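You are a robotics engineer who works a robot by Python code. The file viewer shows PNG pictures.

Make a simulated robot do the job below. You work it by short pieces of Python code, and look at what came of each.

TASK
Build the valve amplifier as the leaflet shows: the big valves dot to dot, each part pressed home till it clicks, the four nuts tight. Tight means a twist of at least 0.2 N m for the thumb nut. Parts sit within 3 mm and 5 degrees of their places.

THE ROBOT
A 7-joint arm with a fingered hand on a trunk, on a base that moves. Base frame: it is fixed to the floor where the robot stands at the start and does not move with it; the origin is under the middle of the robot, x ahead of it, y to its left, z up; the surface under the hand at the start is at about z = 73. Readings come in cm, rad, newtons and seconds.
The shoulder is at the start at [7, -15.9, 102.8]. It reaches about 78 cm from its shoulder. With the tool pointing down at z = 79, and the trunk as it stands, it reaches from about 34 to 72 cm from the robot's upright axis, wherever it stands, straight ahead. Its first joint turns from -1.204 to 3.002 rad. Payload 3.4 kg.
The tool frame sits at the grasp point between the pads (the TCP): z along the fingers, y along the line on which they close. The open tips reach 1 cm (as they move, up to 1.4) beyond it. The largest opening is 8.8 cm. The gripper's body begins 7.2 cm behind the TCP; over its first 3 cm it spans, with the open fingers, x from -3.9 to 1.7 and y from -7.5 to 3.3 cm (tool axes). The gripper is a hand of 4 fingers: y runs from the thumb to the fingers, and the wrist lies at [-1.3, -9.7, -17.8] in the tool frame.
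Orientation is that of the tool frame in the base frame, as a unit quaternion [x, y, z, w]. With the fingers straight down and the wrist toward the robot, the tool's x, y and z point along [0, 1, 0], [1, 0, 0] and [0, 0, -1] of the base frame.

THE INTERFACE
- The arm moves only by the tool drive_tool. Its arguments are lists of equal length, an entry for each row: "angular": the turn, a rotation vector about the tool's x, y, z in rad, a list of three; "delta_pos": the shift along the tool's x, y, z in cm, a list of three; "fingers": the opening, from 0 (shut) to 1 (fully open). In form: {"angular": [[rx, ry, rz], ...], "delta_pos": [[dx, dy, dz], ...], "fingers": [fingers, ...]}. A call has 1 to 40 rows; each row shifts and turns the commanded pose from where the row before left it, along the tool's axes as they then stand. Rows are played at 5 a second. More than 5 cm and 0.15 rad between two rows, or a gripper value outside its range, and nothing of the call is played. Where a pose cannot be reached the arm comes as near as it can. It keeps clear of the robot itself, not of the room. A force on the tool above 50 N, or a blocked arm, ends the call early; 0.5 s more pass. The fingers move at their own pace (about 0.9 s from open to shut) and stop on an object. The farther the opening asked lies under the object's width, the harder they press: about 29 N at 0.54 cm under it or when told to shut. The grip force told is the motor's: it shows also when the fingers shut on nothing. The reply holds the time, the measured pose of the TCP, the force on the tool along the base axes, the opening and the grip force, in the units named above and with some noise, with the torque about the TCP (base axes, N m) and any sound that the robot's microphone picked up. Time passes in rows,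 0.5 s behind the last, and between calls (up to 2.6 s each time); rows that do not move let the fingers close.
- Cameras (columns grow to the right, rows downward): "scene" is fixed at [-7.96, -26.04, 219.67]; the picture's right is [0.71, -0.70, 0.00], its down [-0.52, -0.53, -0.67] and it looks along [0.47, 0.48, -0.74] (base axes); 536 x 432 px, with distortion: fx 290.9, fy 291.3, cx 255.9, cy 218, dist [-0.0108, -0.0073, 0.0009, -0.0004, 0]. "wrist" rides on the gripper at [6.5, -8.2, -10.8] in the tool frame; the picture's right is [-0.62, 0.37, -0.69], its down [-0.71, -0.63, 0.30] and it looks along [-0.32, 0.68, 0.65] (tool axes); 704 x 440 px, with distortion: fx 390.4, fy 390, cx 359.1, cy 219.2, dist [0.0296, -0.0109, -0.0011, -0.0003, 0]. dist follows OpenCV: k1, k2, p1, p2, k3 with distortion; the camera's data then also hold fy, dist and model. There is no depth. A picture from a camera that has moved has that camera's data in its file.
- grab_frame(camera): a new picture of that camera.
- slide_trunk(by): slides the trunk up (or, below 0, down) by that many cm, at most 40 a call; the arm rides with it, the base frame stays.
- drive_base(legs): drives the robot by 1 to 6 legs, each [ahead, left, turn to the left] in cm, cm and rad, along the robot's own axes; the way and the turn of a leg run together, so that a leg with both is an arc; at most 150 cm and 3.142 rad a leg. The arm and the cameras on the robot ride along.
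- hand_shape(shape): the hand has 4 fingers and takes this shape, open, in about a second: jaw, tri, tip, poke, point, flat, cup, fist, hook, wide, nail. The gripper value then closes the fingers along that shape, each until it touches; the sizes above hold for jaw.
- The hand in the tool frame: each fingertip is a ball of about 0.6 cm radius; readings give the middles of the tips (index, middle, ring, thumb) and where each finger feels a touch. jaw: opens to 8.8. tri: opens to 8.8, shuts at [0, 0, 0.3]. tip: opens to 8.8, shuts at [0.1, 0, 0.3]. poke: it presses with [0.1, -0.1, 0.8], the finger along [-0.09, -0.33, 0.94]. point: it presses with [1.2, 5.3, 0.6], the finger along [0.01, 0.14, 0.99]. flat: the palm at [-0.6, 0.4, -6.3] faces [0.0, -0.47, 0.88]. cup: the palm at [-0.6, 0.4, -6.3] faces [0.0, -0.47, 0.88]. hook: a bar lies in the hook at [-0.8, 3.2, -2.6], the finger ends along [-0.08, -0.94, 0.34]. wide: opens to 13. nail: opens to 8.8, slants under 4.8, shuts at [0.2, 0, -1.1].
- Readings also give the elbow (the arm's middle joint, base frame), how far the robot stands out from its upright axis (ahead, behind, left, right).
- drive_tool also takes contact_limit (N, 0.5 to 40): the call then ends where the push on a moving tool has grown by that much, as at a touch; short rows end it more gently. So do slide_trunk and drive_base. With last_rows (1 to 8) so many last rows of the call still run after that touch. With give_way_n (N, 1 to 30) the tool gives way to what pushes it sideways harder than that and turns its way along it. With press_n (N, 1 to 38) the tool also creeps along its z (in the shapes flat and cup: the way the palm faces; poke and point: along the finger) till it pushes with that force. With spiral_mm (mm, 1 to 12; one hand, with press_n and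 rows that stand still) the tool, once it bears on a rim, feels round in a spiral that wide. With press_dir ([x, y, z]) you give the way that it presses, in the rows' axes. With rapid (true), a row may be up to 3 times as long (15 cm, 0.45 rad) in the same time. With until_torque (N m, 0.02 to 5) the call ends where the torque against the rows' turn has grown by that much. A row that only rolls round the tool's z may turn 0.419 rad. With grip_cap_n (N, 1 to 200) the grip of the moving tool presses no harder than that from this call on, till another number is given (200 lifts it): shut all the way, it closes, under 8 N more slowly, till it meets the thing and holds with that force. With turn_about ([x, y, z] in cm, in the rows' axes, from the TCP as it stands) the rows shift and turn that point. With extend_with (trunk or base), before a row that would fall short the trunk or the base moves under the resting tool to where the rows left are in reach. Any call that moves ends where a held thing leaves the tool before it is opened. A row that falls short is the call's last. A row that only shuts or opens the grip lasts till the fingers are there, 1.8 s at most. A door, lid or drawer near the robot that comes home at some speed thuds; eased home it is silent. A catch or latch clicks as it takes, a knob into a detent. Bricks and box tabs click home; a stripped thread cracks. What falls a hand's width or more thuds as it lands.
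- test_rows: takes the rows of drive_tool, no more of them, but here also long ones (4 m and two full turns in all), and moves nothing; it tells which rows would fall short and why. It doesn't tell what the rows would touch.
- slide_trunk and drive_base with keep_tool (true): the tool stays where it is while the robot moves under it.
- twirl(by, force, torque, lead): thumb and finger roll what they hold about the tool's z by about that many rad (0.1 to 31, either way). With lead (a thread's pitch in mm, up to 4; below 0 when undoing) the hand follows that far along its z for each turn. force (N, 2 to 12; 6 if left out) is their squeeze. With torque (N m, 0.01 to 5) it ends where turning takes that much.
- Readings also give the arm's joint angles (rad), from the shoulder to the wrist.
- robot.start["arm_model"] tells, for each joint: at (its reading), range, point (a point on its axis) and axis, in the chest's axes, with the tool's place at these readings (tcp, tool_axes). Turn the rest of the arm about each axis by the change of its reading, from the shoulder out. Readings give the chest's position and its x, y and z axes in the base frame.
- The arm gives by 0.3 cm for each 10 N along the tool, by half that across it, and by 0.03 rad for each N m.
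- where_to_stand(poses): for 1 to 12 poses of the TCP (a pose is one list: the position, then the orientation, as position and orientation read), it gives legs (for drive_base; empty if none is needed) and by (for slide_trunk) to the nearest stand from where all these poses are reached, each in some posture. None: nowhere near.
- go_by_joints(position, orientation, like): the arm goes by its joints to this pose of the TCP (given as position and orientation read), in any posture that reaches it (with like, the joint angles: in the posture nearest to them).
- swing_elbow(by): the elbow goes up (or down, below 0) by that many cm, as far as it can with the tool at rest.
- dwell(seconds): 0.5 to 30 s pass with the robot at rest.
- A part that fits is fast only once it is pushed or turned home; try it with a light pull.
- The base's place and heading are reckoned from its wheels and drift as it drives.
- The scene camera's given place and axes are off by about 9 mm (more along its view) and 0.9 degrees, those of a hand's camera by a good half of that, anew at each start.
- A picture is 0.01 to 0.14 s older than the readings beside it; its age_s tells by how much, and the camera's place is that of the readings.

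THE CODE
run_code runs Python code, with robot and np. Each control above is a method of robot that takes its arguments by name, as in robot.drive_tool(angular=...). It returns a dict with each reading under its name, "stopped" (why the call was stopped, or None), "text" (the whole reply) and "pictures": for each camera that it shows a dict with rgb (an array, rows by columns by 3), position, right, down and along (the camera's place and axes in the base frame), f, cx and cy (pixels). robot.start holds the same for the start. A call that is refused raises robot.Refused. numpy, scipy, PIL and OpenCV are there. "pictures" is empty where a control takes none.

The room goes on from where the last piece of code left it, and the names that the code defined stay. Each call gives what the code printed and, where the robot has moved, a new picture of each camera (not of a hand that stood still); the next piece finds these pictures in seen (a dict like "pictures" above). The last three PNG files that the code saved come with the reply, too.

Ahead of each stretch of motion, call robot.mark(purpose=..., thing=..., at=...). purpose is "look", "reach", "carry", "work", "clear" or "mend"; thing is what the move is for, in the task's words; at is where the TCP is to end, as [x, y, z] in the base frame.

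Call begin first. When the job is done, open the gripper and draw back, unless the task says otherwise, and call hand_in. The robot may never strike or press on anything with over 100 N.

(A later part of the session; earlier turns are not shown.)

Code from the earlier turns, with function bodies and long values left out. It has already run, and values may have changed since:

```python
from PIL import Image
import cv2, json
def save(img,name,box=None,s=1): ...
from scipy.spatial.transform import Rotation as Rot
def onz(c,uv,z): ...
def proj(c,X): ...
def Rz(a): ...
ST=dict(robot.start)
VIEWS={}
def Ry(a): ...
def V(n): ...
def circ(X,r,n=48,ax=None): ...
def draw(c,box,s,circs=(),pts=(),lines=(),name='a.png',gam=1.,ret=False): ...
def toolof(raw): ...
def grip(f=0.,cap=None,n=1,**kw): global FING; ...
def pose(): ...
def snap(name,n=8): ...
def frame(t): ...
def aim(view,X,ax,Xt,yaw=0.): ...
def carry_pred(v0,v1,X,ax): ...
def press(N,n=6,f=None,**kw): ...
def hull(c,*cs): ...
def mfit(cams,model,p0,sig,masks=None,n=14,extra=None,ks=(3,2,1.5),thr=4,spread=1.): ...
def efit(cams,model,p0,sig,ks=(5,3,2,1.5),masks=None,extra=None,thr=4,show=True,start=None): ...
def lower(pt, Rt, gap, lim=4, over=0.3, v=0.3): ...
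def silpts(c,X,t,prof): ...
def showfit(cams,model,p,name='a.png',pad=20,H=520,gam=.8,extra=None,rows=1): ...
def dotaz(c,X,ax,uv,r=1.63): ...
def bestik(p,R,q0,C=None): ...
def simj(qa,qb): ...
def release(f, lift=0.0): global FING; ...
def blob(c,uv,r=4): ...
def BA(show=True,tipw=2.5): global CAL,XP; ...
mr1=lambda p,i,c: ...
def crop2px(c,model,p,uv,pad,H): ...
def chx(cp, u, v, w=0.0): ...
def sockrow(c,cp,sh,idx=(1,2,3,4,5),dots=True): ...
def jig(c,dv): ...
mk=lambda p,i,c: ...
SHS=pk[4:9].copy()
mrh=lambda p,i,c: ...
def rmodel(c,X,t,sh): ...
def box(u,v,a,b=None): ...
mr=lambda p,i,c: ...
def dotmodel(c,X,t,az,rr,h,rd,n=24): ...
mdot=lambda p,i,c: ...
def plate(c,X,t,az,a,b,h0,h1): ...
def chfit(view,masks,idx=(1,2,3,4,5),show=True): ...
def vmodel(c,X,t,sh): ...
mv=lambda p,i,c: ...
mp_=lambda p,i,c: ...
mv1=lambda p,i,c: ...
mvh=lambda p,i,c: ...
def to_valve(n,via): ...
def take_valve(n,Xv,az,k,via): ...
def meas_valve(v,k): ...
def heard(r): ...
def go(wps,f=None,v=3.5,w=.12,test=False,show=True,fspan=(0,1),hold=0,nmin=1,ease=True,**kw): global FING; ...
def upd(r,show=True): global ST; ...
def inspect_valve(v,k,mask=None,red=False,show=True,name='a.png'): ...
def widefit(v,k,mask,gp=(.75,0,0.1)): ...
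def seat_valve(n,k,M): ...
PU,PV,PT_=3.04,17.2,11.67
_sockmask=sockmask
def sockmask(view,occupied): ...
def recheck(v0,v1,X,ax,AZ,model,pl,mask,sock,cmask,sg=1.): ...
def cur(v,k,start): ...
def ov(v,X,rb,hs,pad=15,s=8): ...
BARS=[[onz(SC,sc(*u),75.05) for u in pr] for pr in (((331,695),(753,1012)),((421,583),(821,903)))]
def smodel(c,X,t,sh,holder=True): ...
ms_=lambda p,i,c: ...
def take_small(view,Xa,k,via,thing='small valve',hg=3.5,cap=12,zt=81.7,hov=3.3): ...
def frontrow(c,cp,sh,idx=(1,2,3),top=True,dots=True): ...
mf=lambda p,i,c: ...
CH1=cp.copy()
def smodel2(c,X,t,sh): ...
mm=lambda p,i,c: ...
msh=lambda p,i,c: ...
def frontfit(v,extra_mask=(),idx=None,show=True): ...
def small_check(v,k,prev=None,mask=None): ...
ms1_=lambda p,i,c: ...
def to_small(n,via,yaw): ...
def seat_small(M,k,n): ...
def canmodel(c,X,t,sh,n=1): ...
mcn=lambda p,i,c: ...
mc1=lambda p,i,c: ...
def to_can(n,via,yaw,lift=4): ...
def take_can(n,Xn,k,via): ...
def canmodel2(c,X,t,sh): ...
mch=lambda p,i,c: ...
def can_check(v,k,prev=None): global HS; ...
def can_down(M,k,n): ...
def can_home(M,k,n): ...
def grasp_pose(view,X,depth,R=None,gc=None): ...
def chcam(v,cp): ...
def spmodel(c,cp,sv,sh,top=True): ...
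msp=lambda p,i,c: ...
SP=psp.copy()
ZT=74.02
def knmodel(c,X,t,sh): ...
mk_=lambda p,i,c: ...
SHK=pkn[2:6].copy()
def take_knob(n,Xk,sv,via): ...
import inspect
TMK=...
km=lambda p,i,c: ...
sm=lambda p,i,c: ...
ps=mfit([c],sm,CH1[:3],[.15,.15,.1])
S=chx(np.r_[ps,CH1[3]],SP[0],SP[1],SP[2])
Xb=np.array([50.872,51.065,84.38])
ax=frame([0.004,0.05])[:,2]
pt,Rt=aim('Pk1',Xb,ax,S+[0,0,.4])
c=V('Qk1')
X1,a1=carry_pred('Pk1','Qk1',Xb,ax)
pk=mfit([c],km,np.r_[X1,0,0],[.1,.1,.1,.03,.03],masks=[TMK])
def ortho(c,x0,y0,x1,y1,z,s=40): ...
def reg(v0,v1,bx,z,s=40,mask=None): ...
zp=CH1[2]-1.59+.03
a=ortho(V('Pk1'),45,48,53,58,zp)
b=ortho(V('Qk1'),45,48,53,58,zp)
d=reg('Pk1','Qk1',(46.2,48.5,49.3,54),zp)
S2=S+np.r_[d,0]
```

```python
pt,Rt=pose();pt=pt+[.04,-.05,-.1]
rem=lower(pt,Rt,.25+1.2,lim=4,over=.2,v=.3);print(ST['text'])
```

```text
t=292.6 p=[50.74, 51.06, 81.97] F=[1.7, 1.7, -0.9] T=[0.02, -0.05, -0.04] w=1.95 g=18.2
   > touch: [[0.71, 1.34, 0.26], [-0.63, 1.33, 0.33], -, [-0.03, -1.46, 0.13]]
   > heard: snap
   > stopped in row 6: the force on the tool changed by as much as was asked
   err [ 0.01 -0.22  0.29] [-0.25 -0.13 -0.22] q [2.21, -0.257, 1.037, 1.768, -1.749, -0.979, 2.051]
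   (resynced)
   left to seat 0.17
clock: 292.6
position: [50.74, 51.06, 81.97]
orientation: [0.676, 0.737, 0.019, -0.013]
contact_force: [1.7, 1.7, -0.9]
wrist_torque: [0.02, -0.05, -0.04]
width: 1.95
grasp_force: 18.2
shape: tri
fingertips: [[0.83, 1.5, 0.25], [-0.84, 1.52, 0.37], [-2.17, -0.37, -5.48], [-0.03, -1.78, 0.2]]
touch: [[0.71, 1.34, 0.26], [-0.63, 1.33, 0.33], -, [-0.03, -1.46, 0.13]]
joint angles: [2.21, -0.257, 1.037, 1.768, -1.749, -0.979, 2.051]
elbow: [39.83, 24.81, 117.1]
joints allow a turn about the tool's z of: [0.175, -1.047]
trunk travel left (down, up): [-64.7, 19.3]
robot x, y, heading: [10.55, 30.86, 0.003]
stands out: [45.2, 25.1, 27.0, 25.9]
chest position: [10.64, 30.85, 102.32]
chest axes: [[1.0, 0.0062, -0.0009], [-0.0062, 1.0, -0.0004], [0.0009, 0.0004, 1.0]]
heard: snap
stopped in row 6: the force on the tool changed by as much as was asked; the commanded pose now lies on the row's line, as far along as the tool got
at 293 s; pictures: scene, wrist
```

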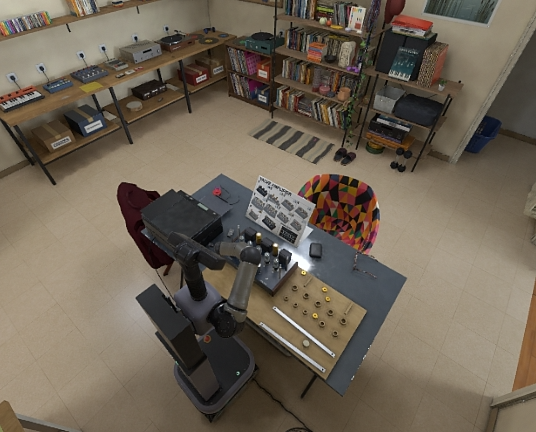

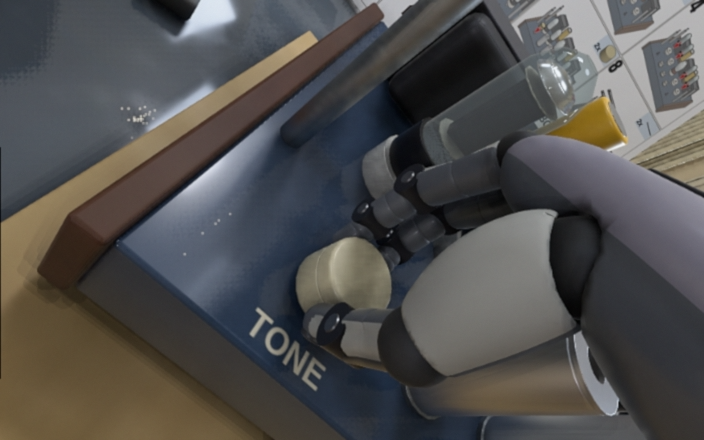

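```python
snap('Dk1');c=V('Dk1');pk=mfit([c],km,np.r_[toolof(VIEWS['Dk1'])[0]+[0,0,-1.3],0,0],[.2,.2,.2,.03,.03],masks=[TMK])
p,R=pose();K2=np.array([42.43+.35,-8.99+.49])
wp=[(p+[0,0,2.5],R),(p+[-1,0,8.5],Ry(.1)),((46.5,42,92.5),Ry(.15)),((44,20,90),Ry(.3)),((43,0,85),Ry(.45)),((K2[0],K2[1],80.5),Ry(.5))]
ok=go(wp,f=.6,test=True);print(ok)
if ok:
    robot.mark(purpose='clear',thing='knob',at=(p+[0,0,8]).tolist())
    release(.48)
    robot.mark(purpose='reach',thing='second knob',at=[K2[0],K2[1],75.5])
    go(wp,f=.6,v=4,fspan=(.4,.8),hold=1);snap('Hk2')
```

```text
scores [7.19 7.19 7.19 7.19 7.19 7.19]
fit [50.757, 51.135, 80.674, 0.002, 0.015] sd [0.029, 0.013, 0.026, 0.009, 0.007] n [42] med px 0.12
22 rows: would fall short: row 10, 11, 12, 13, 14, 15, 16, 17, 18, 19, 20, 21, 22 (row 10: joint 4 at its end (1 is at the shoulder); short by 2.2 cm and 0.017 rad; another posture of the arm reaches the last pose; with extend_with the robot looks for a place from which the rows are in reach)
False
at 293 s; pictures: scene, wrist
```

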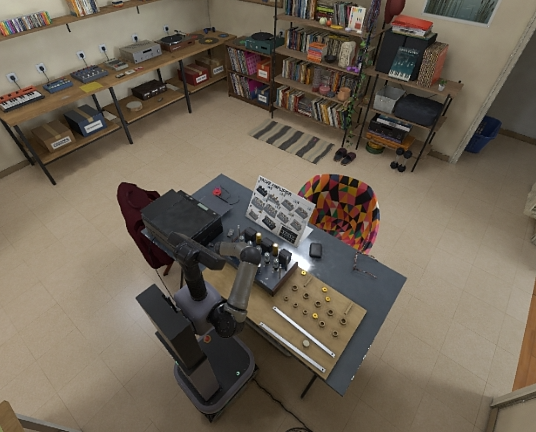

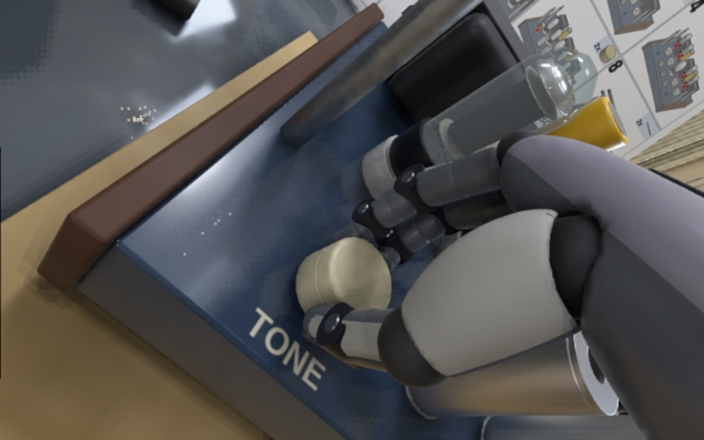

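```python
wp=[(p+[0,0,2.5],R),(p+[-.3,0,9],Ry(.1)),((51,42,94),Ry(.15)),((52,20,95),Ry(.3)),((48.5,2,88),Ry(.45)),((K2[0]+.3,K2[1]+1,82.5),Ry(.5)),((K2[0],K2[1],80.5),Ry(.5))]
ok=go(wp,f=.6,test=True);print(ok)
if ok:
    robot.mark(purpose='clear',thing='knob',at=(p+[0,0,8]).tolist())
    release(.48)
    robot.mark(purpose='reach',thing='second knob',at=[K2[0],K2[1],75.5])
    go(wp,f=.6,v=4,fspan=(.5,.9),hold=1);snap('Hk2')
```

```text
True
t=294.2 p=[50.64, 51.12, 81.97] F=[0.9, 0.1, 0.5] T=[0.02, -0.02, -0.01] w=4.3 g=0.0
   > mean force: [0.32, 0.81, -0.29]
t=299.7 p=[42.75, -8.2, 80.21] F=[0.0, 0.2, -0.6] T=[0.01, 0.0, 0.0] w=5.1 g=0.0
   err [-0.03  0.3  -0.29] [ 0.22  0.14 -0.08] q [2.475, 2.323, 0.993, 2.075, -1.641, -1.44, -0.6]
at 300 s; pictures: scene, wrist
```

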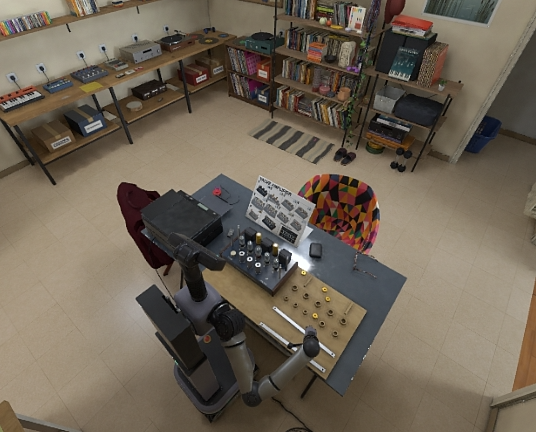

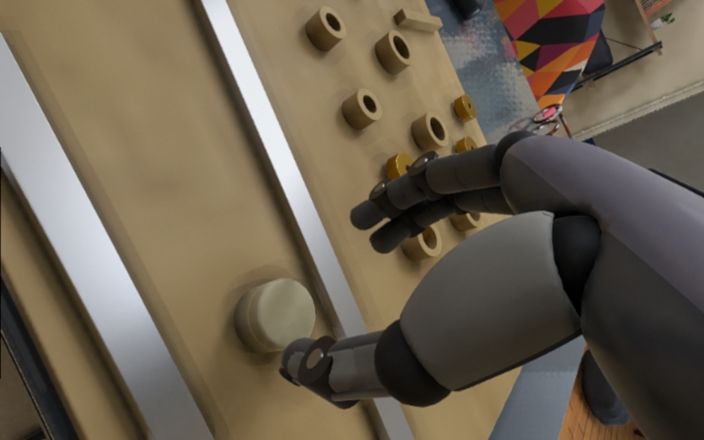

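```python
c=V('Hk2')
TM2=[np.array([[275,372],[282,345],[300,333],[335,333],[380,325],[420,290],[470,290],[470,420],[275,420]],float)]
k2m=lambda p,i,c:knmodel(c,np.r_[p[:2],p[2]],(0,0),SHK)
X2=onz(c,[282,313],ZT+1.92);print(X2)
q2=mfit([c],k2m,np.r_[X2[:2],ZT],[.3,.3,.15],masks=[TM2])
draw(c,(200,200,400,400),5,[k2m(q2,0,c)[0]],name='a.png',gam=.8)
for u in [(230,60),(275,170),(315,262),(345,333)]: print(onz(c,u,75.0))
print(ST['fingertips'])
```

```text
[42.5  -8.63 75.94]
scores [5.36 5.36 5.36 5.36 5.36 5.36]
fit [42.76, -8.699, 74.046] sd [0.02, 0.005, 0.031] n [51] med px 0.14
[45.55  4.05 75.  ]
[45.73 -2.04 75.  ]
[46.04 -7.17 75.  ]
[ 46.23 -11.1   75.  ]
[[0.67, 3.18, 0.28], [-0.68, 3.2, 0.3], [-2.09, -0.64, -4.54], [-0.06, -3.21, 0.19]]
at 300 s; pictures: a.png
```

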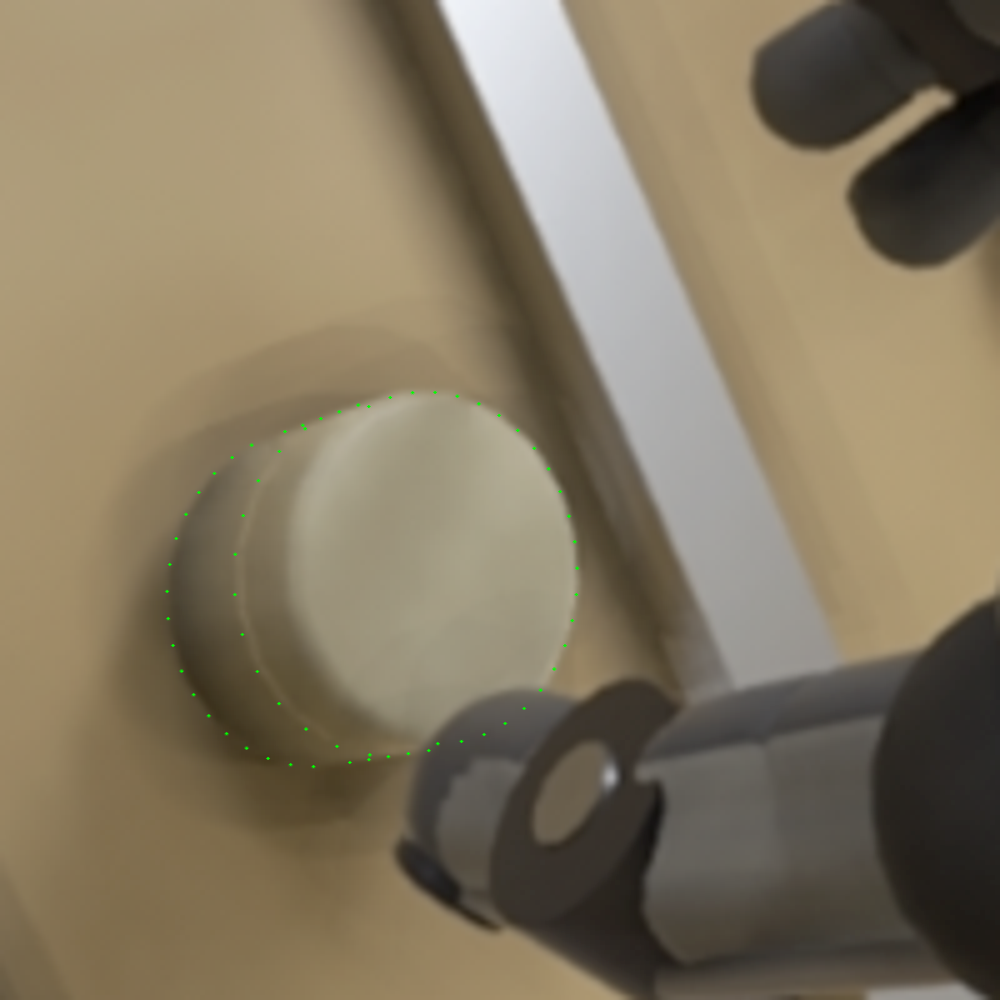

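```python
pt,Rt=grasp_pose('Hk2',np.r_[q2[:2],ZT+1.42],0,R=Ry(.75),gc=np.array([-.03,-.1]))
S=chx(CH1,SP[0],-SP[1],SP[2]);print(pt,S)
w1=[(pt+[0,0,2.6],Rt),(pt+[0,0,.6],Rt),(pt,Rt)]
w2=lambda p,R:[(p+[0,0,2.5],R),(p+[1.5,2,8],Ry(.68)),((49.5,5,88),Ry(.55)),((51.3,17,90.5),Ry(.42)),((S[0]-.3,S[1]-1.5,89.5),Ry(.35)),((S[0],S[1],87.5),Ry(.35)),((S[0],S[1],S[2]+3.8),Ry(.35))]
ok=go(w1+w2(pt,Rt),test=True);print(ok)
if ok:
    go(w1,f=.47,fspan=(0,.4),v=1.4,w=.1,hold=1);r=grip(0,18);snap('gk2')
    assert r['width']>1.2
    robot.mark(purpose='carry',thing='second knob',at=[S[0],S[1],S[2]+.2])
    go(w2(*pose()),v=3.6,hold=1);snap('Pk2')
```

```text
[42.79 -8.8  75.87] [52.95 27.01 81.79]
True
t=301.4 p=[43.05, -8.67, 75.74] F=[0.7, -0.3, 1.2] T=[0.01, 0.03, 0.01] w=4.07 g=0.2
   err [ 0.26  0.13 -0.13] [0.26 0.01 0.36] q [2.498, 2.281, 0.857, 1.908, -1.546, -1.429, -0.944]
t=302.9 p=[43.04, -8.68, 75.73] F=[0.5, -0.6, -0.3] T=[-0.04, -0.03, 0.02] w=2.36 g=13.1
   > mean force: [0.0, 0.11, 0.19]
   > touch: [[0.66, 1.45, 0.31], [-0.59, 1.18, 0.31], -, [0.0, -1.47, 0.32]]
   tips [[0.81, 1.79, 0.26], [-0.79, 1.48, 0.25], [-2.14, -0.58, -4.98], [0.02, -1.83, 0.17]]
t=307.5 p=[53.05, 27.09, 85.54] F=[0.3, 0.4, -0.1] T=[0.0, 0.0, 0.03] w=2.02 g=18.3
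   > touch: [[0.61, 1.45, 0.41], [-0.59, 1.25, 0.33], -, [-0.06, -1.5, 0.33]]
   err [ 0.1   0.08 -0.05] [ 0.19 -0.13  0.47] q [2.32, 0.744, 0.822, 2.334, -2.019, -0.829, 1.403]
at 307 s; pictures: scene, wrist
```

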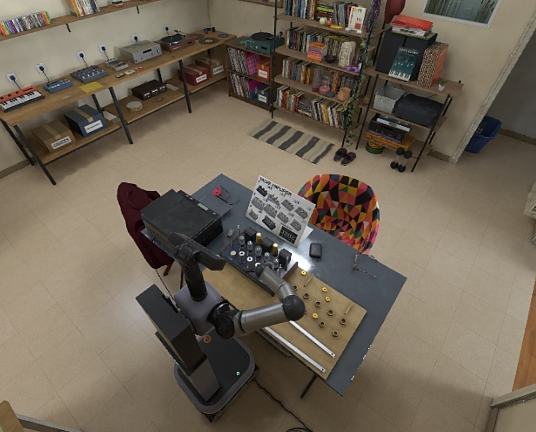

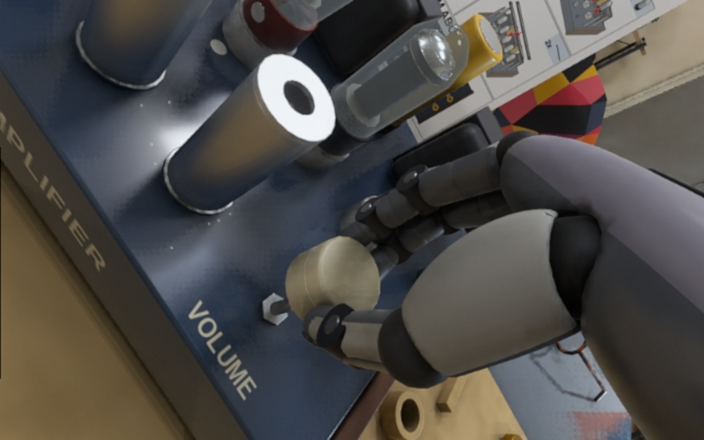

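```python
c=V('Pk2');tp,tR=toolof(VIEWS['Pk2'])
pk=mfit([c],km,np.r_[tp+[-.1,.2,-1.5],0,0],[.3,.3,.2,.04,.04],masks=[TMK])
print('knob in tool',tR.T@(pk[:3]-tp),tR.T@frame(pk[3:5])[:,2])
KM=[hull(c,circ(pk[:3],1.6),circ(pk[:3]+[0,0,1.9],1.6))]
sm=lambda p,i,c:spmodel(c,np.r_[p,CH1[3]],-1,SP,top=False)
ps=mfit([c],sm,CH1[:3],[.15,.15,.07],masks=[KM])
print('spindle',chx(np.r_[ps,CH1[3]],SP[0],-SP[1],SP[2]),chx(CH1,SP[0],-SP[1],SP[2]))
draw(c,(240,210,420,340),6,[km(pk,0,c)[0],sm(ps,0,c)[0]],name='a.png')
```

```text
scores [6.7 6.7 6.7 6.7 6.7 6.7]
fit [53.013, 27.213, 83.824, 0.0, 0.056] sd [0.027, 0.01, 0.025, 0.009, 0.008] n [45] med px 0.18
knob in tool [ 0.12 -0.01  1.63] [ 0.06  0.02 -1.  ]
scores [7.1 7.1 7.1 7.1 7.1 7.1]
fit [59.674, 39.705, 81.909] sd [0.027, 0.01, 0.043] n [30] med px 0.21
spindle [52.97 26.89 81.82] [52.95 27.01 81.79]
at 307 s; pictures: a.png
```

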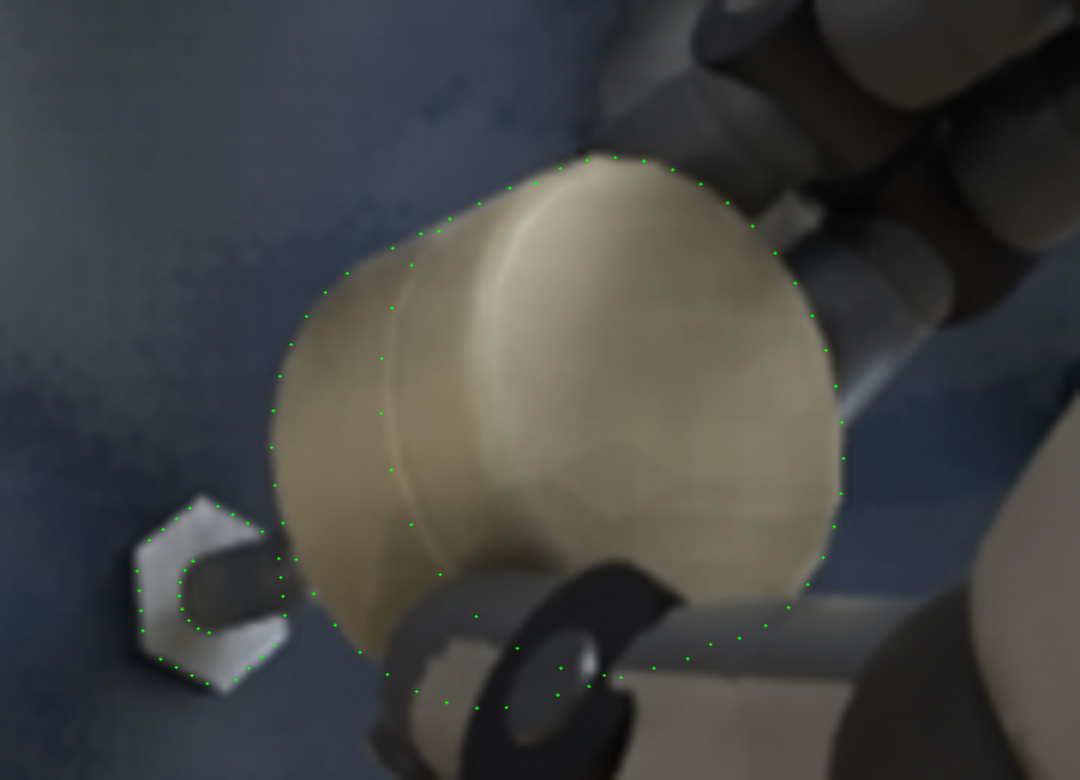

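```python
S=chx(np.r_[ps,CH1[3]],SP[0],-SP[1],SP[2])
Xb=pk[:3]+[0,.01,0];ax=frame([0.0,0.048])[:,2]
pt,Rt=aim('Pk2',Xb,ax,S+[0,0,.4])
robot.mark(purpose='work',thing='second knob',at=(pt-[0,0,1.6]).tolist())
go([(pt+[0,0,.5],Rt),(pt,Rt)],v=.8,w=.03,hold=1);snap('Qk2')
c=V('Qk2');X1,a1=carry_pred('Pk2','Qk2',Xb,ax)
pk=mfit([c],km,np.r_[X1,0,0],[.1,.1,.1,.03,.03],masks=[TMK]);print(X1)
a=ortho(V('Pk2'),48,23,54,32,zp);b=ortho(V('Qk2'),48,23,54,32,zp);Image.fromarray(np.hstack([a,b])).resize((960,720)).save('a.png')
d=reg('Pk2','Qk2',(48.6,24,51.3,30),zp);S2=S+np.r_[d,0];print(d,S2-pk[:3])
```

```text
t=308.6 p=[52.99, 26.75, 83.95] F=[-0.3, 0.6, 0.1] T=[0.02, -0.02, 0.05] w=2.02 g=17.7
   > touch: [[0.65, 1.37, 0.34], [-0.57, 1.15, 0.32], -, [-0.01, -1.48, 0.29]]
   err [ 0.07  0.15 -0.03] [0.21 0.03 0.15] q [2.269, 0.787, 0.796, 2.346, -2.124, -0.794, 1.454]
scores [6.77 6.77 6.77 6.77 6.77 6.77]
fit [52.867, 26.979, 82.241, 0.002, 0.01] sd [0.024, 0.009, 0.022, 0.008, 0.008] n [45] med px 0.16
[52.87 26.99 82.25]
cc 0.157 [[4.329999923706055, 0.2770000100135803], [2.3540000915527344, 1.24399995803833]]
[-2.28 -0.41] [-2.17 -0.5  -0.42]
at 309 s; pictures: scene, wrist, a.png
```

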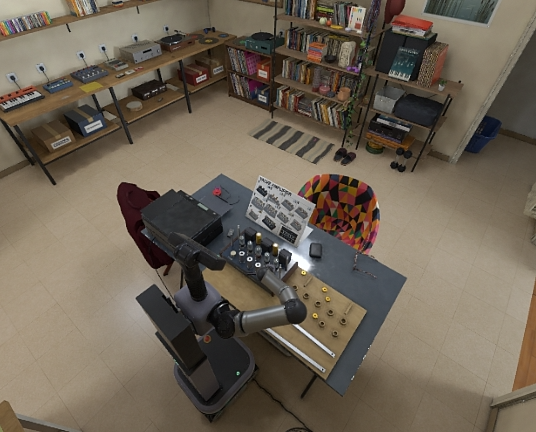

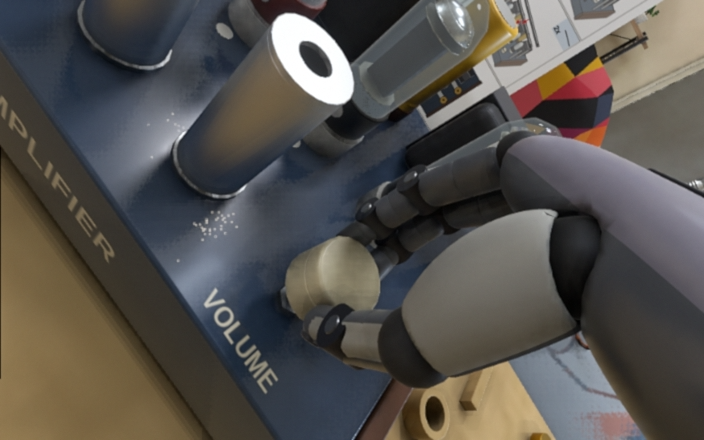

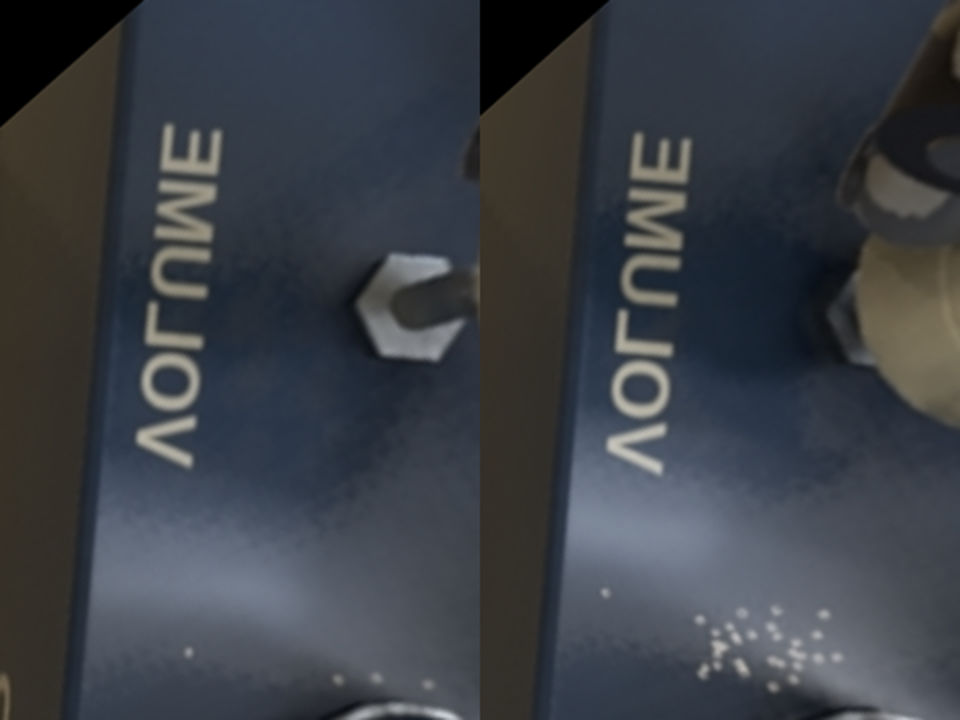

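```python
def reg2(v0,v1,bx,z,s=50,m=.5):
    g=lambda v,b:cv2.cvtColor(ortho(V(v),*b,z,s),cv2.COLOR_RGB2GRAY).astype(np.float32)
    a=g(v0,bx);b=g(v1,(bx[0]-m,bx[1]-m,bx[2]+m,bx[3]+m));r=cv2.matchTemplate(b,a,cv2.TM_CCOEFF_NORMED)
    _,mx,_,l=cv2.minMaxLoc(r);print('ncc',round(mx,3));return np.array(l)/s-m
d=reg2('Pk2','Qk2',(49.5,24.3,51,29.1),zp);S2=S+np.r_[d,0];print(d,S2-pk[:3])
```

```text
ncc 0.91
[-0.12  0.1 ] [-0.01  0.01 -0.42]
at 309 s; pictures: none, as the robot has not moved
```

```python
pt,Rt=pose();pt=pt+[0,0,-.1]
rem=lower(pt,Rt,.32+1.2,lim=4,over=.2,v=.3)
```

```text
t=310.4 p=[53.13, 26.67, 82.3] F=[0.0, 0.7, 3.4] T=[0.04, -0.02, -0.03] w=2.02 g=17.6
   > touch: [[0.62, 1.48, 0.45], [-0.56, 1.24, 0.28], -, [-0.04, -1.48, 0.26]]
   err [0.21 0.07 0.14] [ 0.24 -0.13  0.15] q [2.22, 0.784, 0.785, 2.342, -2.203, -0.792, 1.496]
   left to seat -0.03
at 310 s; pictures: scene, wrist
```

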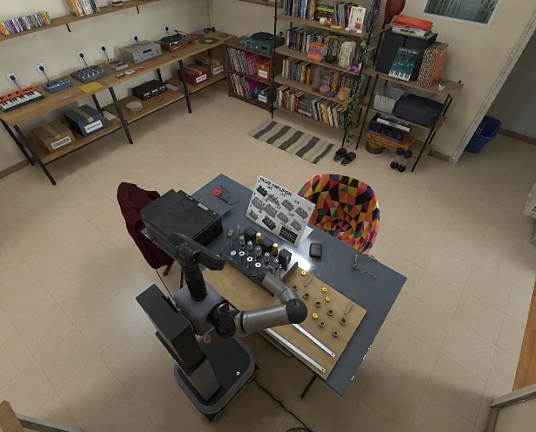

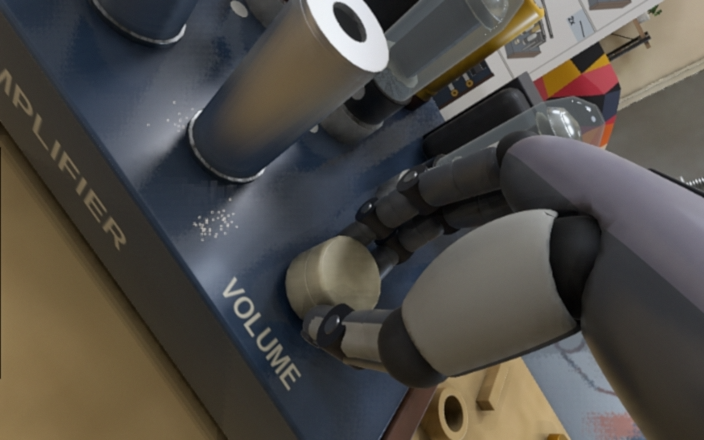

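```python
r=press(13,5);print(heard(r))
```

```text
t=311.5 p=[52.87, 26.69, 82.0] F=[-0.8, -0.1, 10.1] T=[0.03, 0.04, 0.04] w=2.05 g=18.3
   > mean force: [-1.02, -0.32, 6.4]
   > touch: [[0.58, 1.43, 0.18], [-0.63, 1.08, 0.26], -, [0.17, -1.44, 0.15]]
   > heard: snap
['heard: snap']
at 312 s; pictures: scene, wrist
```

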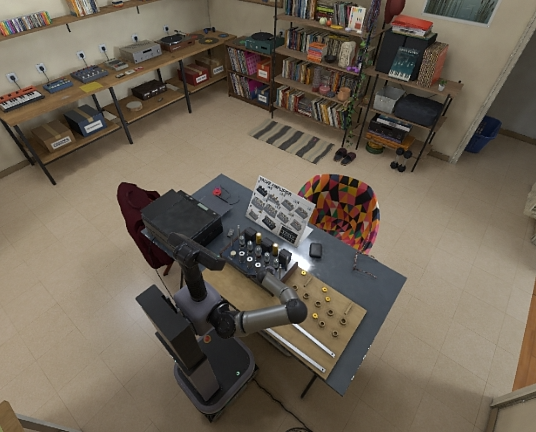

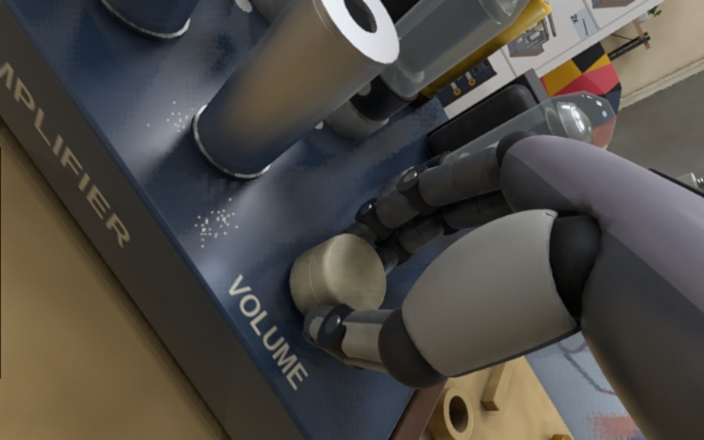

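```python
snap('Dk2')
print(list(VIEWS.keys()));print(BARS)
def vis(X,m=10):
    out=[]
    for k,v in VIEWS.items():
        if v['rgb'].shape[1]!=704: continue
        try: c=V(k)
        except Exception as e: continue
        d=np.array(X)-c['position']
        if d@c['along']<=0.4*np.linalg.norm(d): continue
        u=proj(c,np.array(X,float))
        if m<u[0]<704-m and m<u[1]<440-m and not (u[0]>390 and u[1]>130 and u[1]>130+ (500-u[0])*.8 ): out.append((round(float(np.linalg.norm(d)),1),k,u.round()))
    return sorted(out,key=lambda a:a[0])
for nm,X in [('b1L',(34.6,12.6,75)),('b1R',(38.9,-21.6,75)),('b2L',(45.55,13.8,75)),('b2R',(47.6,-20.8,75))]:
    print(nm,[(a,b) for a,b,_ in vis(X)][:10])
for su in (2.83,-3.26):
    for sv in (1,-1):
        print(su,sv,[(a,b) for a,b,_ in vis(chx(CH1,su,sv*17.18,11))][:30])
```

```text
['W0', 'W1', 'A', 'B', 'C', 'D', 'g1', 'g1b', 'h1', 'h2', 'h3', 'h4', 'E', 'g2', 'h5', 'h6', 'h7', 'F', 'G', 'g3', 'h8', 'h9', 'h10', 'Hv1', 'Pv1', 'Qv1', 'Rv1', 'Hv2', 'Pv2', 'Qv2', 'Rv2', 'Rv2b', 'Rv2c', 'Rv2d', 'Rv2e', 'Rv2f', 'Rv2g', 'Hv3', 'Pv3', 'Qv3', 'Rv3', 'Sv3', 'Hv5', 'Pv5', 'Qv5', 'Rv5', 'Rv5b', 'Rv5c', 'Sv5', 'Ha', 'gHa', 'PHa', 'Qa', 'Ra', 'Ra2', 'Hb', 'gHb', 'PHb', 'Qb', 'Rb', 'Hc', 'gHc', 'PHc', 'Qc', 'Rc', 'Rc2', 'Hcan1', 'gcan1', 'Pcan1', 'Qcan1', 'Rcan1', 'Scan1', 'Hcan2', 'gcan2', 'Pcan2', 'Qcan2', 'Rcan2', 'Scan2', 'Hcan3', 'gcan3', 'Pcan3', 'Qcan3', 'Rcan3', 'Scan3', 'Hk1', 'gk1', 'Pk1', 'Qk1', 'Dk1', 'Hk2', 'gk2', 'Pk2', 'Qk2', 'Dk2']
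[[array([34.73, 12.64, 75.05]), array([ 38.9 , -21.56,  75.05])], [array([45.56, 13.71, 75.05]), array([ 47.61, -20.81,  75.05])]]
b1L [(15.1, 'gk1'), (19.2, 'Hk1')]
b1R []
b2L [(21.1, 'gk1'), (24.6, 'Hk1'), (47.8, 'W0')]
b2R [(45.4, 'C')]
2.83 1 [(12.2, 'Rv5b'), (12.4, 'Sv5'), (12.5, 'Rv5c'), (12.9, 'Rv5'), (13.2, 'Qv5'), (13.9, 'Pv5'), (29.6, 'W1')]
2.83 -1 [(22.9, 'B'), (40.5, 'W0')]
-3.26 1 [(7.2, 'Sv5'), (7.3, 'Rv5b'), (7.4, 'Rv5c'), (7.8, 'Rv5'), (8.3, 'Qv5'), (9.9, 'Pv5')]
-3.26 -1 [(19.4, 'B'), (36.4, 'W0')]
at 312 s; pictures: none, as the robot has not moved
```

```python
def crop(v,X,half=40,s=6):
    c=V(v);u=proj(c,np.array(X,float));return draw(c,(round(u[0])-half,round(u[1])-half,round(u[0])+half,round(u[1])+half),s,ret=True)
ims=[crop('gk1',(34.6,12.6,75),50,4),crop('Hk1',(34.6,12.6,75),50,4),crop('gk1',(45.55,13.8,75),50,4),crop('Hk1',(45.55,13.8,75),50,4)]
Image.fromarray(np.vstack([np.hstack(ims[:2]),np.hstack(ims[2:])])).save('a.png')
save(VIEWS['Hk1']['rgb'],'b.png',None,1.6)
ims=[crop('Pv5',chx(CH1,-3.26,17.18,10.7),80,3),crop('Pv5',chx(CH1,2.83,17.18,10.7),80,3),crop('B',chx(CH1,-3.26,-17.18,10.7),40,6),crop('B',chx(CH1,2.83,-17.18,10.7),40,6)]
Image.fromarray(np.vstack([np.hstack(ims[:2]),np.hstack(ims[2:])])).save('c.png')
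```

```text
at 312 s; pictures: a.png, b.png, c.png
```

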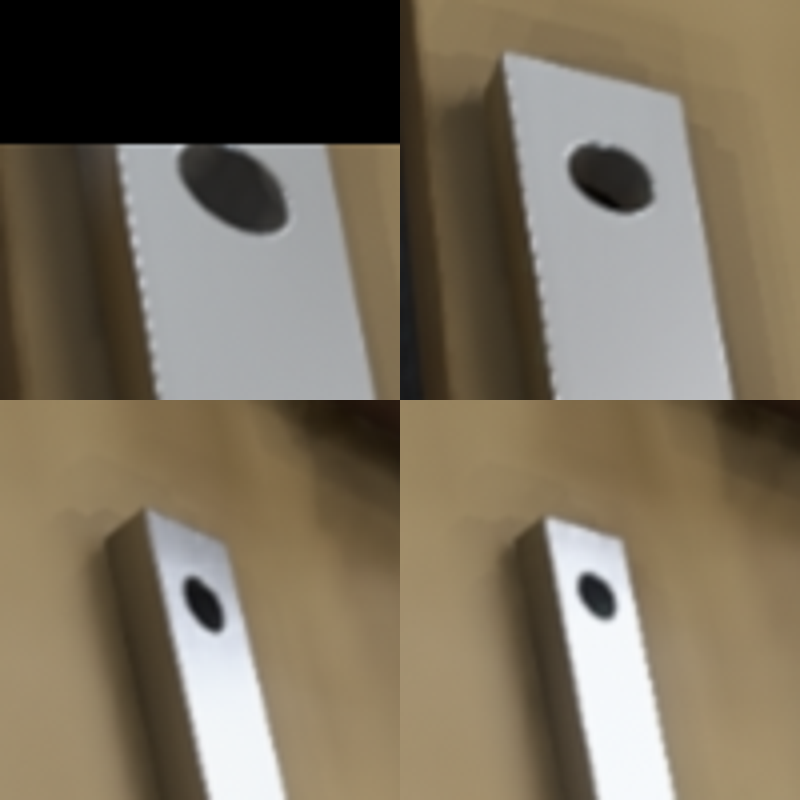

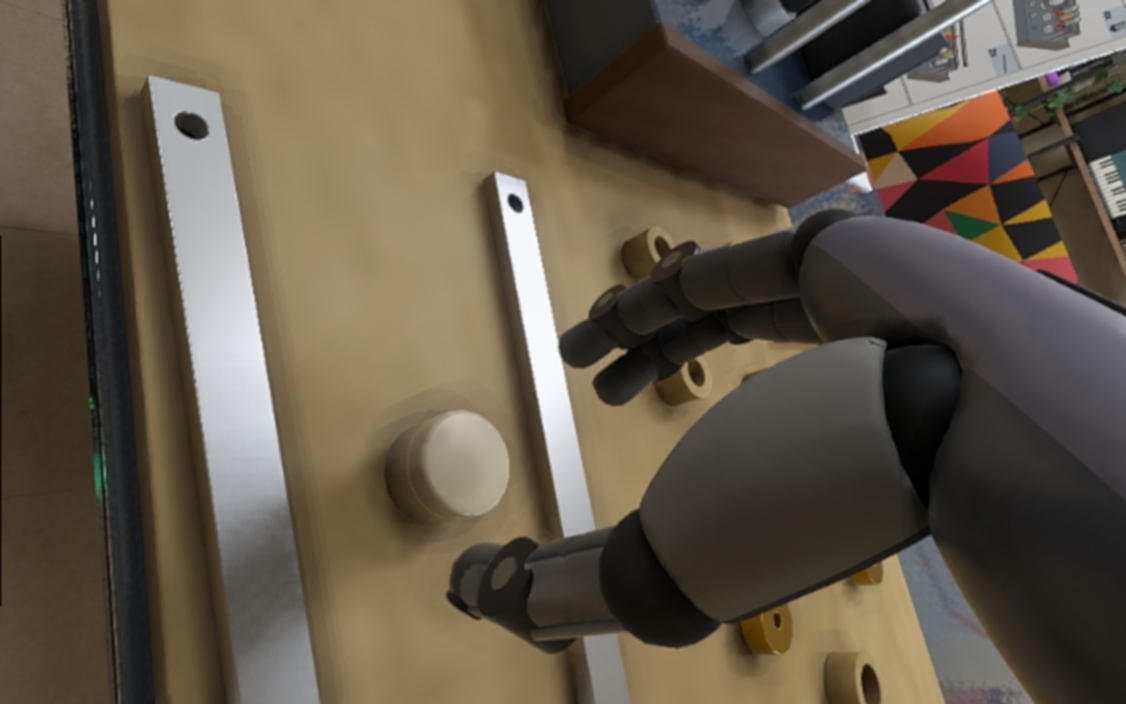

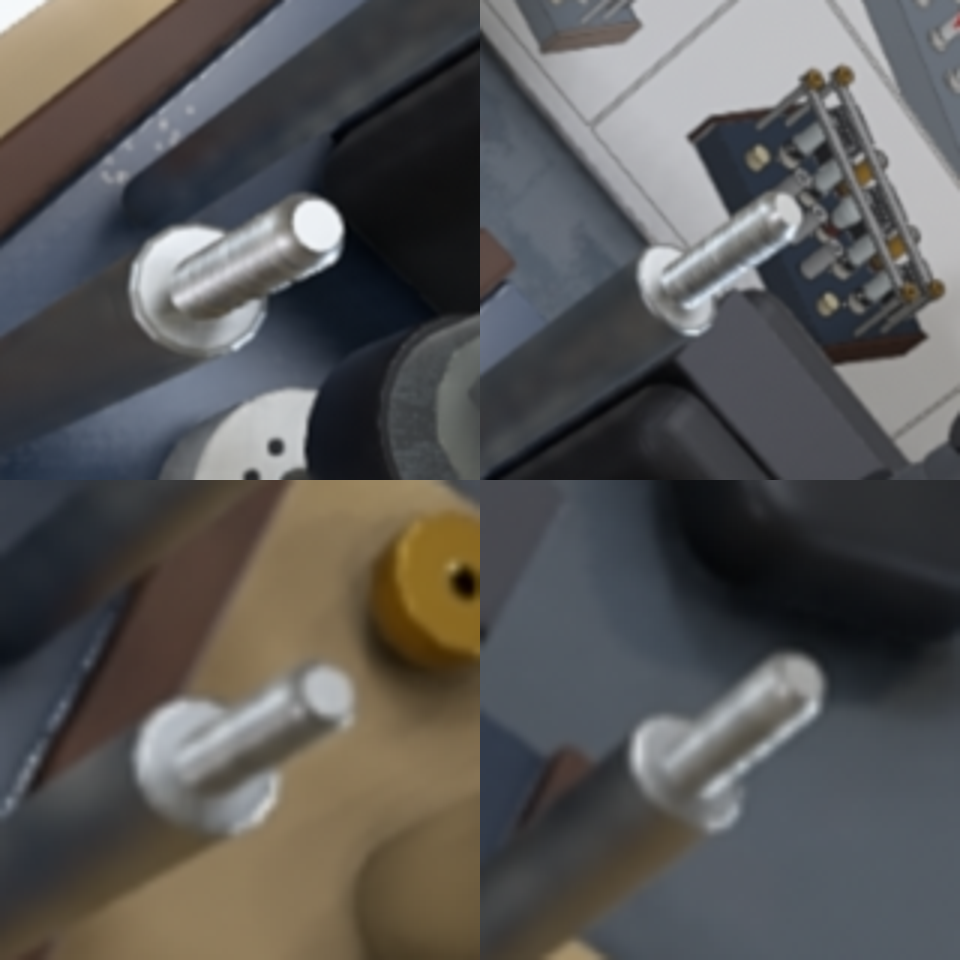

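```python
def lineP(A,B,n):
    A=np.array(A,float);B=np.array(B,float);s=(np.arange(n)+.5)/n
    return A+s[:,None]*(B-A),np.tile((B-A)/np.linalg.norm(B-A),(n,1))
def barmodel(H,Rb,sh,smin=-30,end=True,side=True,step=.5):
    # H: top centre of the left hole; Rb columns: e (to the back), l (to the left), up
    w,t,rh,e=sh;L=[];n=int((e-smin)/step)
    for sg in (-1,1): L.append(lineP([sg*w/2,smin,0],[sg*w/2,e,0],n))
    if side: L.append(lineP([-w/2,smin,-t],[-w/2,e,-t],n))
    if end:
        L.append(lineP([-w/2,e,0],[w/2,e,0],8));L.append(lineP([-w/2,e,0],[-w/2,e,-t],4))
        a=np.linspace(0,2*np.pi,20,endpoint=False);L.append((np.c_[rh*np.cos(a),rh*np.sin(a),0*a],np.c_[-np.sin(a),np.cos(a),0*a]))
    return H+np.concatenate([l[0] for l in L])@Rb.T,np.concatenate([l[1] for l in L])@Rb.T
for v in ['Hk1']:
    c=V(v);print(onz(c,[119.5,78],75),onz(c,[322,127],75),onz(c,[93,47],75),onz(c,[137,58],75),onz(c,[309,107],75),onz(c,[329,113],75))
```

```text
[34.7  12.93 75.  ] [45.49 13.83 75.  ] [33.8  13.97 75.  ] [35.35 14.17 75.  ] [44.66 14.94 75.  ] [46.28 15.05 75.  ]
at 312 s; pictures: none, as the robot has not moved
```

```python
c=V('Hk1')
HK=[np.array([[345,205],[400,160],[500,130],[704,100],[704,440],[300,440],[275,372],[282,342],[330,332],[385,325],[400,300],[420,262],[370,256]],float)]
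def two(p,i,c):
    a=barmodel(np.r_[p[0:2],ZT+p[7]],Rz(p[2]),p[6:10],smin=-14);b=barmodel(np.r_[p[3:5],ZT+p[7]],Rz(p[5]),p[6:10],smin=-14)
    return np.vstack([a[0],b[0]]),np.vstack([a[1],b[1]])
pb=efit([c],two,[34.7,12.93,.12,45.49,13.83,.06,1.6,.95,.39,1.2],[.2,.2,.02,.2,.2,.02,.2,.2,.1,.2],masks=[HK],ks=(6,4,3,2,1.5))
draw(c,(60,20,400,440),2.5,[two(pb,0,c)[0]],name='a.png')
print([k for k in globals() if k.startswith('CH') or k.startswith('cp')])
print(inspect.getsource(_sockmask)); print(SHS,PV,PT_)
save(VIEWS['Pv5']['rgb'],'b.png',None,1.5)
```

```text
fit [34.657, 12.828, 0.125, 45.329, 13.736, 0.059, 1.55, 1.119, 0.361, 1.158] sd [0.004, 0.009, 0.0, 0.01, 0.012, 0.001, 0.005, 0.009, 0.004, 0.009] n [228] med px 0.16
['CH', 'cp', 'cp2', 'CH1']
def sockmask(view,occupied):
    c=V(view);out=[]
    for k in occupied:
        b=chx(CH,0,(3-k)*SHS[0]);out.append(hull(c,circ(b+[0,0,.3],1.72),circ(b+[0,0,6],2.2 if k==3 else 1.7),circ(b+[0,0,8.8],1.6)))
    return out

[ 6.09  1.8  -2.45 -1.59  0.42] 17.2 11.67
at 312 s; pictures: a.png, b.png
```

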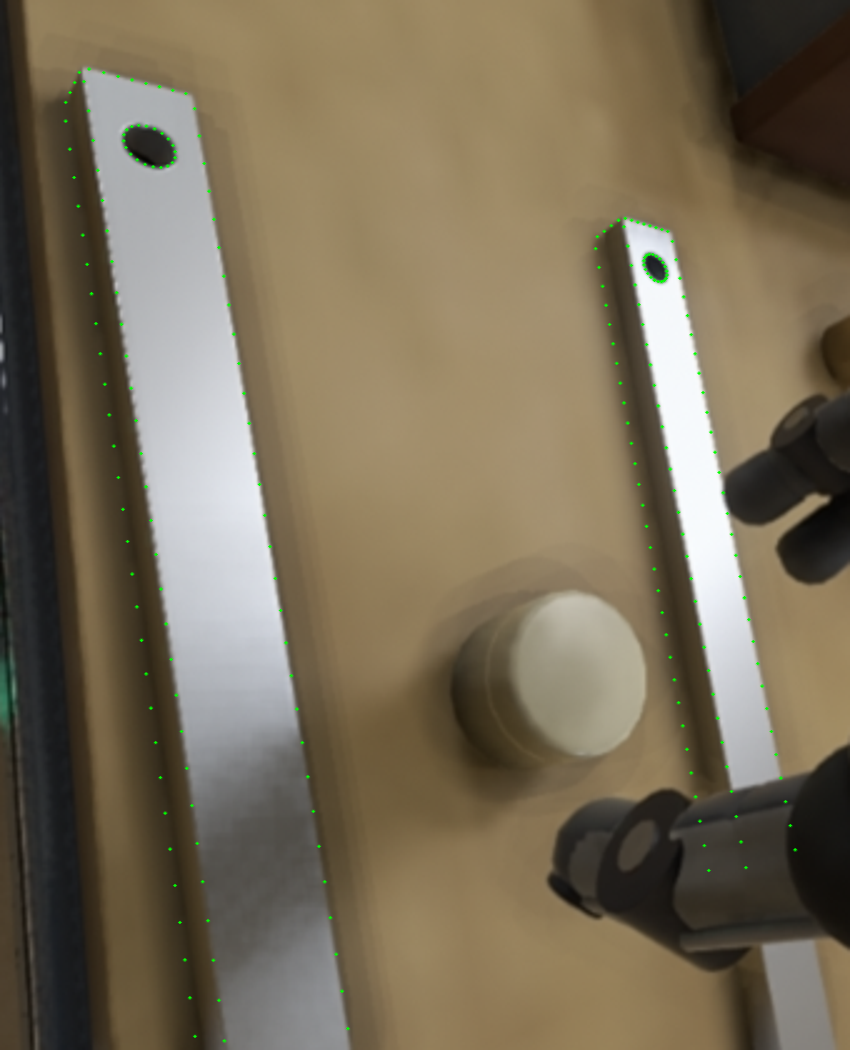

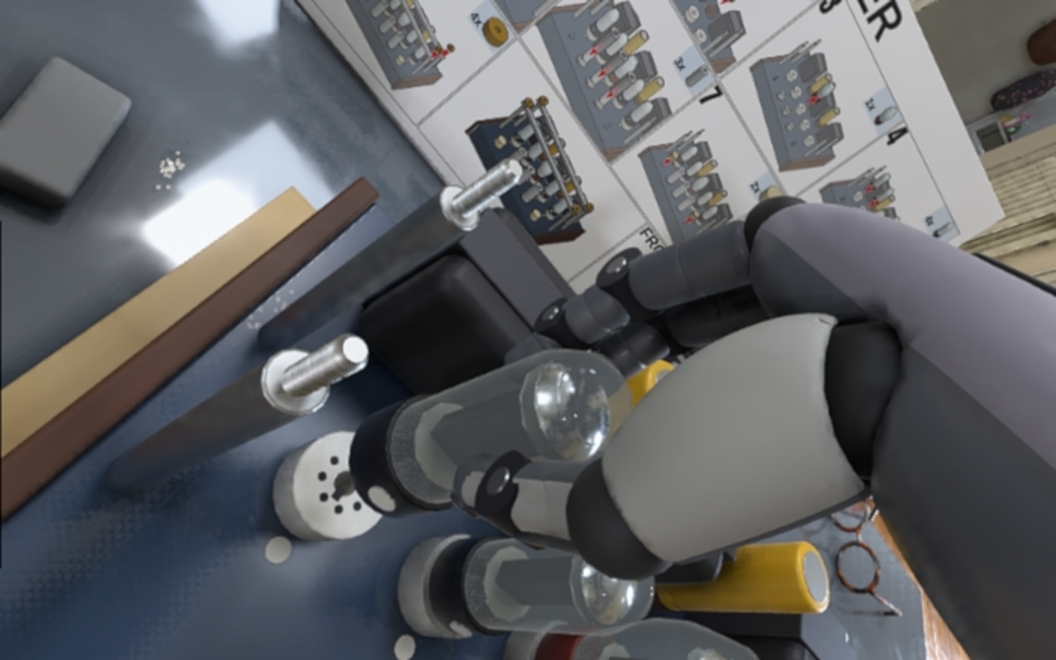

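```python
Image.fromarray(np.vstack([np.hstack([VIEWS[a]['rgb'],VIEWS[b]['rgb']]) for a,b in [('W0','W1'),('A','B'),('h1','h8')]])).save('a.png')
Image.fromarray(np.vstack([np.hstack([VIEWS[a]['rgb'],VIEWS[b]['rgb']]) for a,b in [('Pv3','Pv2'),('Pv1','Rv5'),('Pcan1','Pcan2')]])).save('b.png')
```

```text
at 312 s; pictures: a.png, b.png
```

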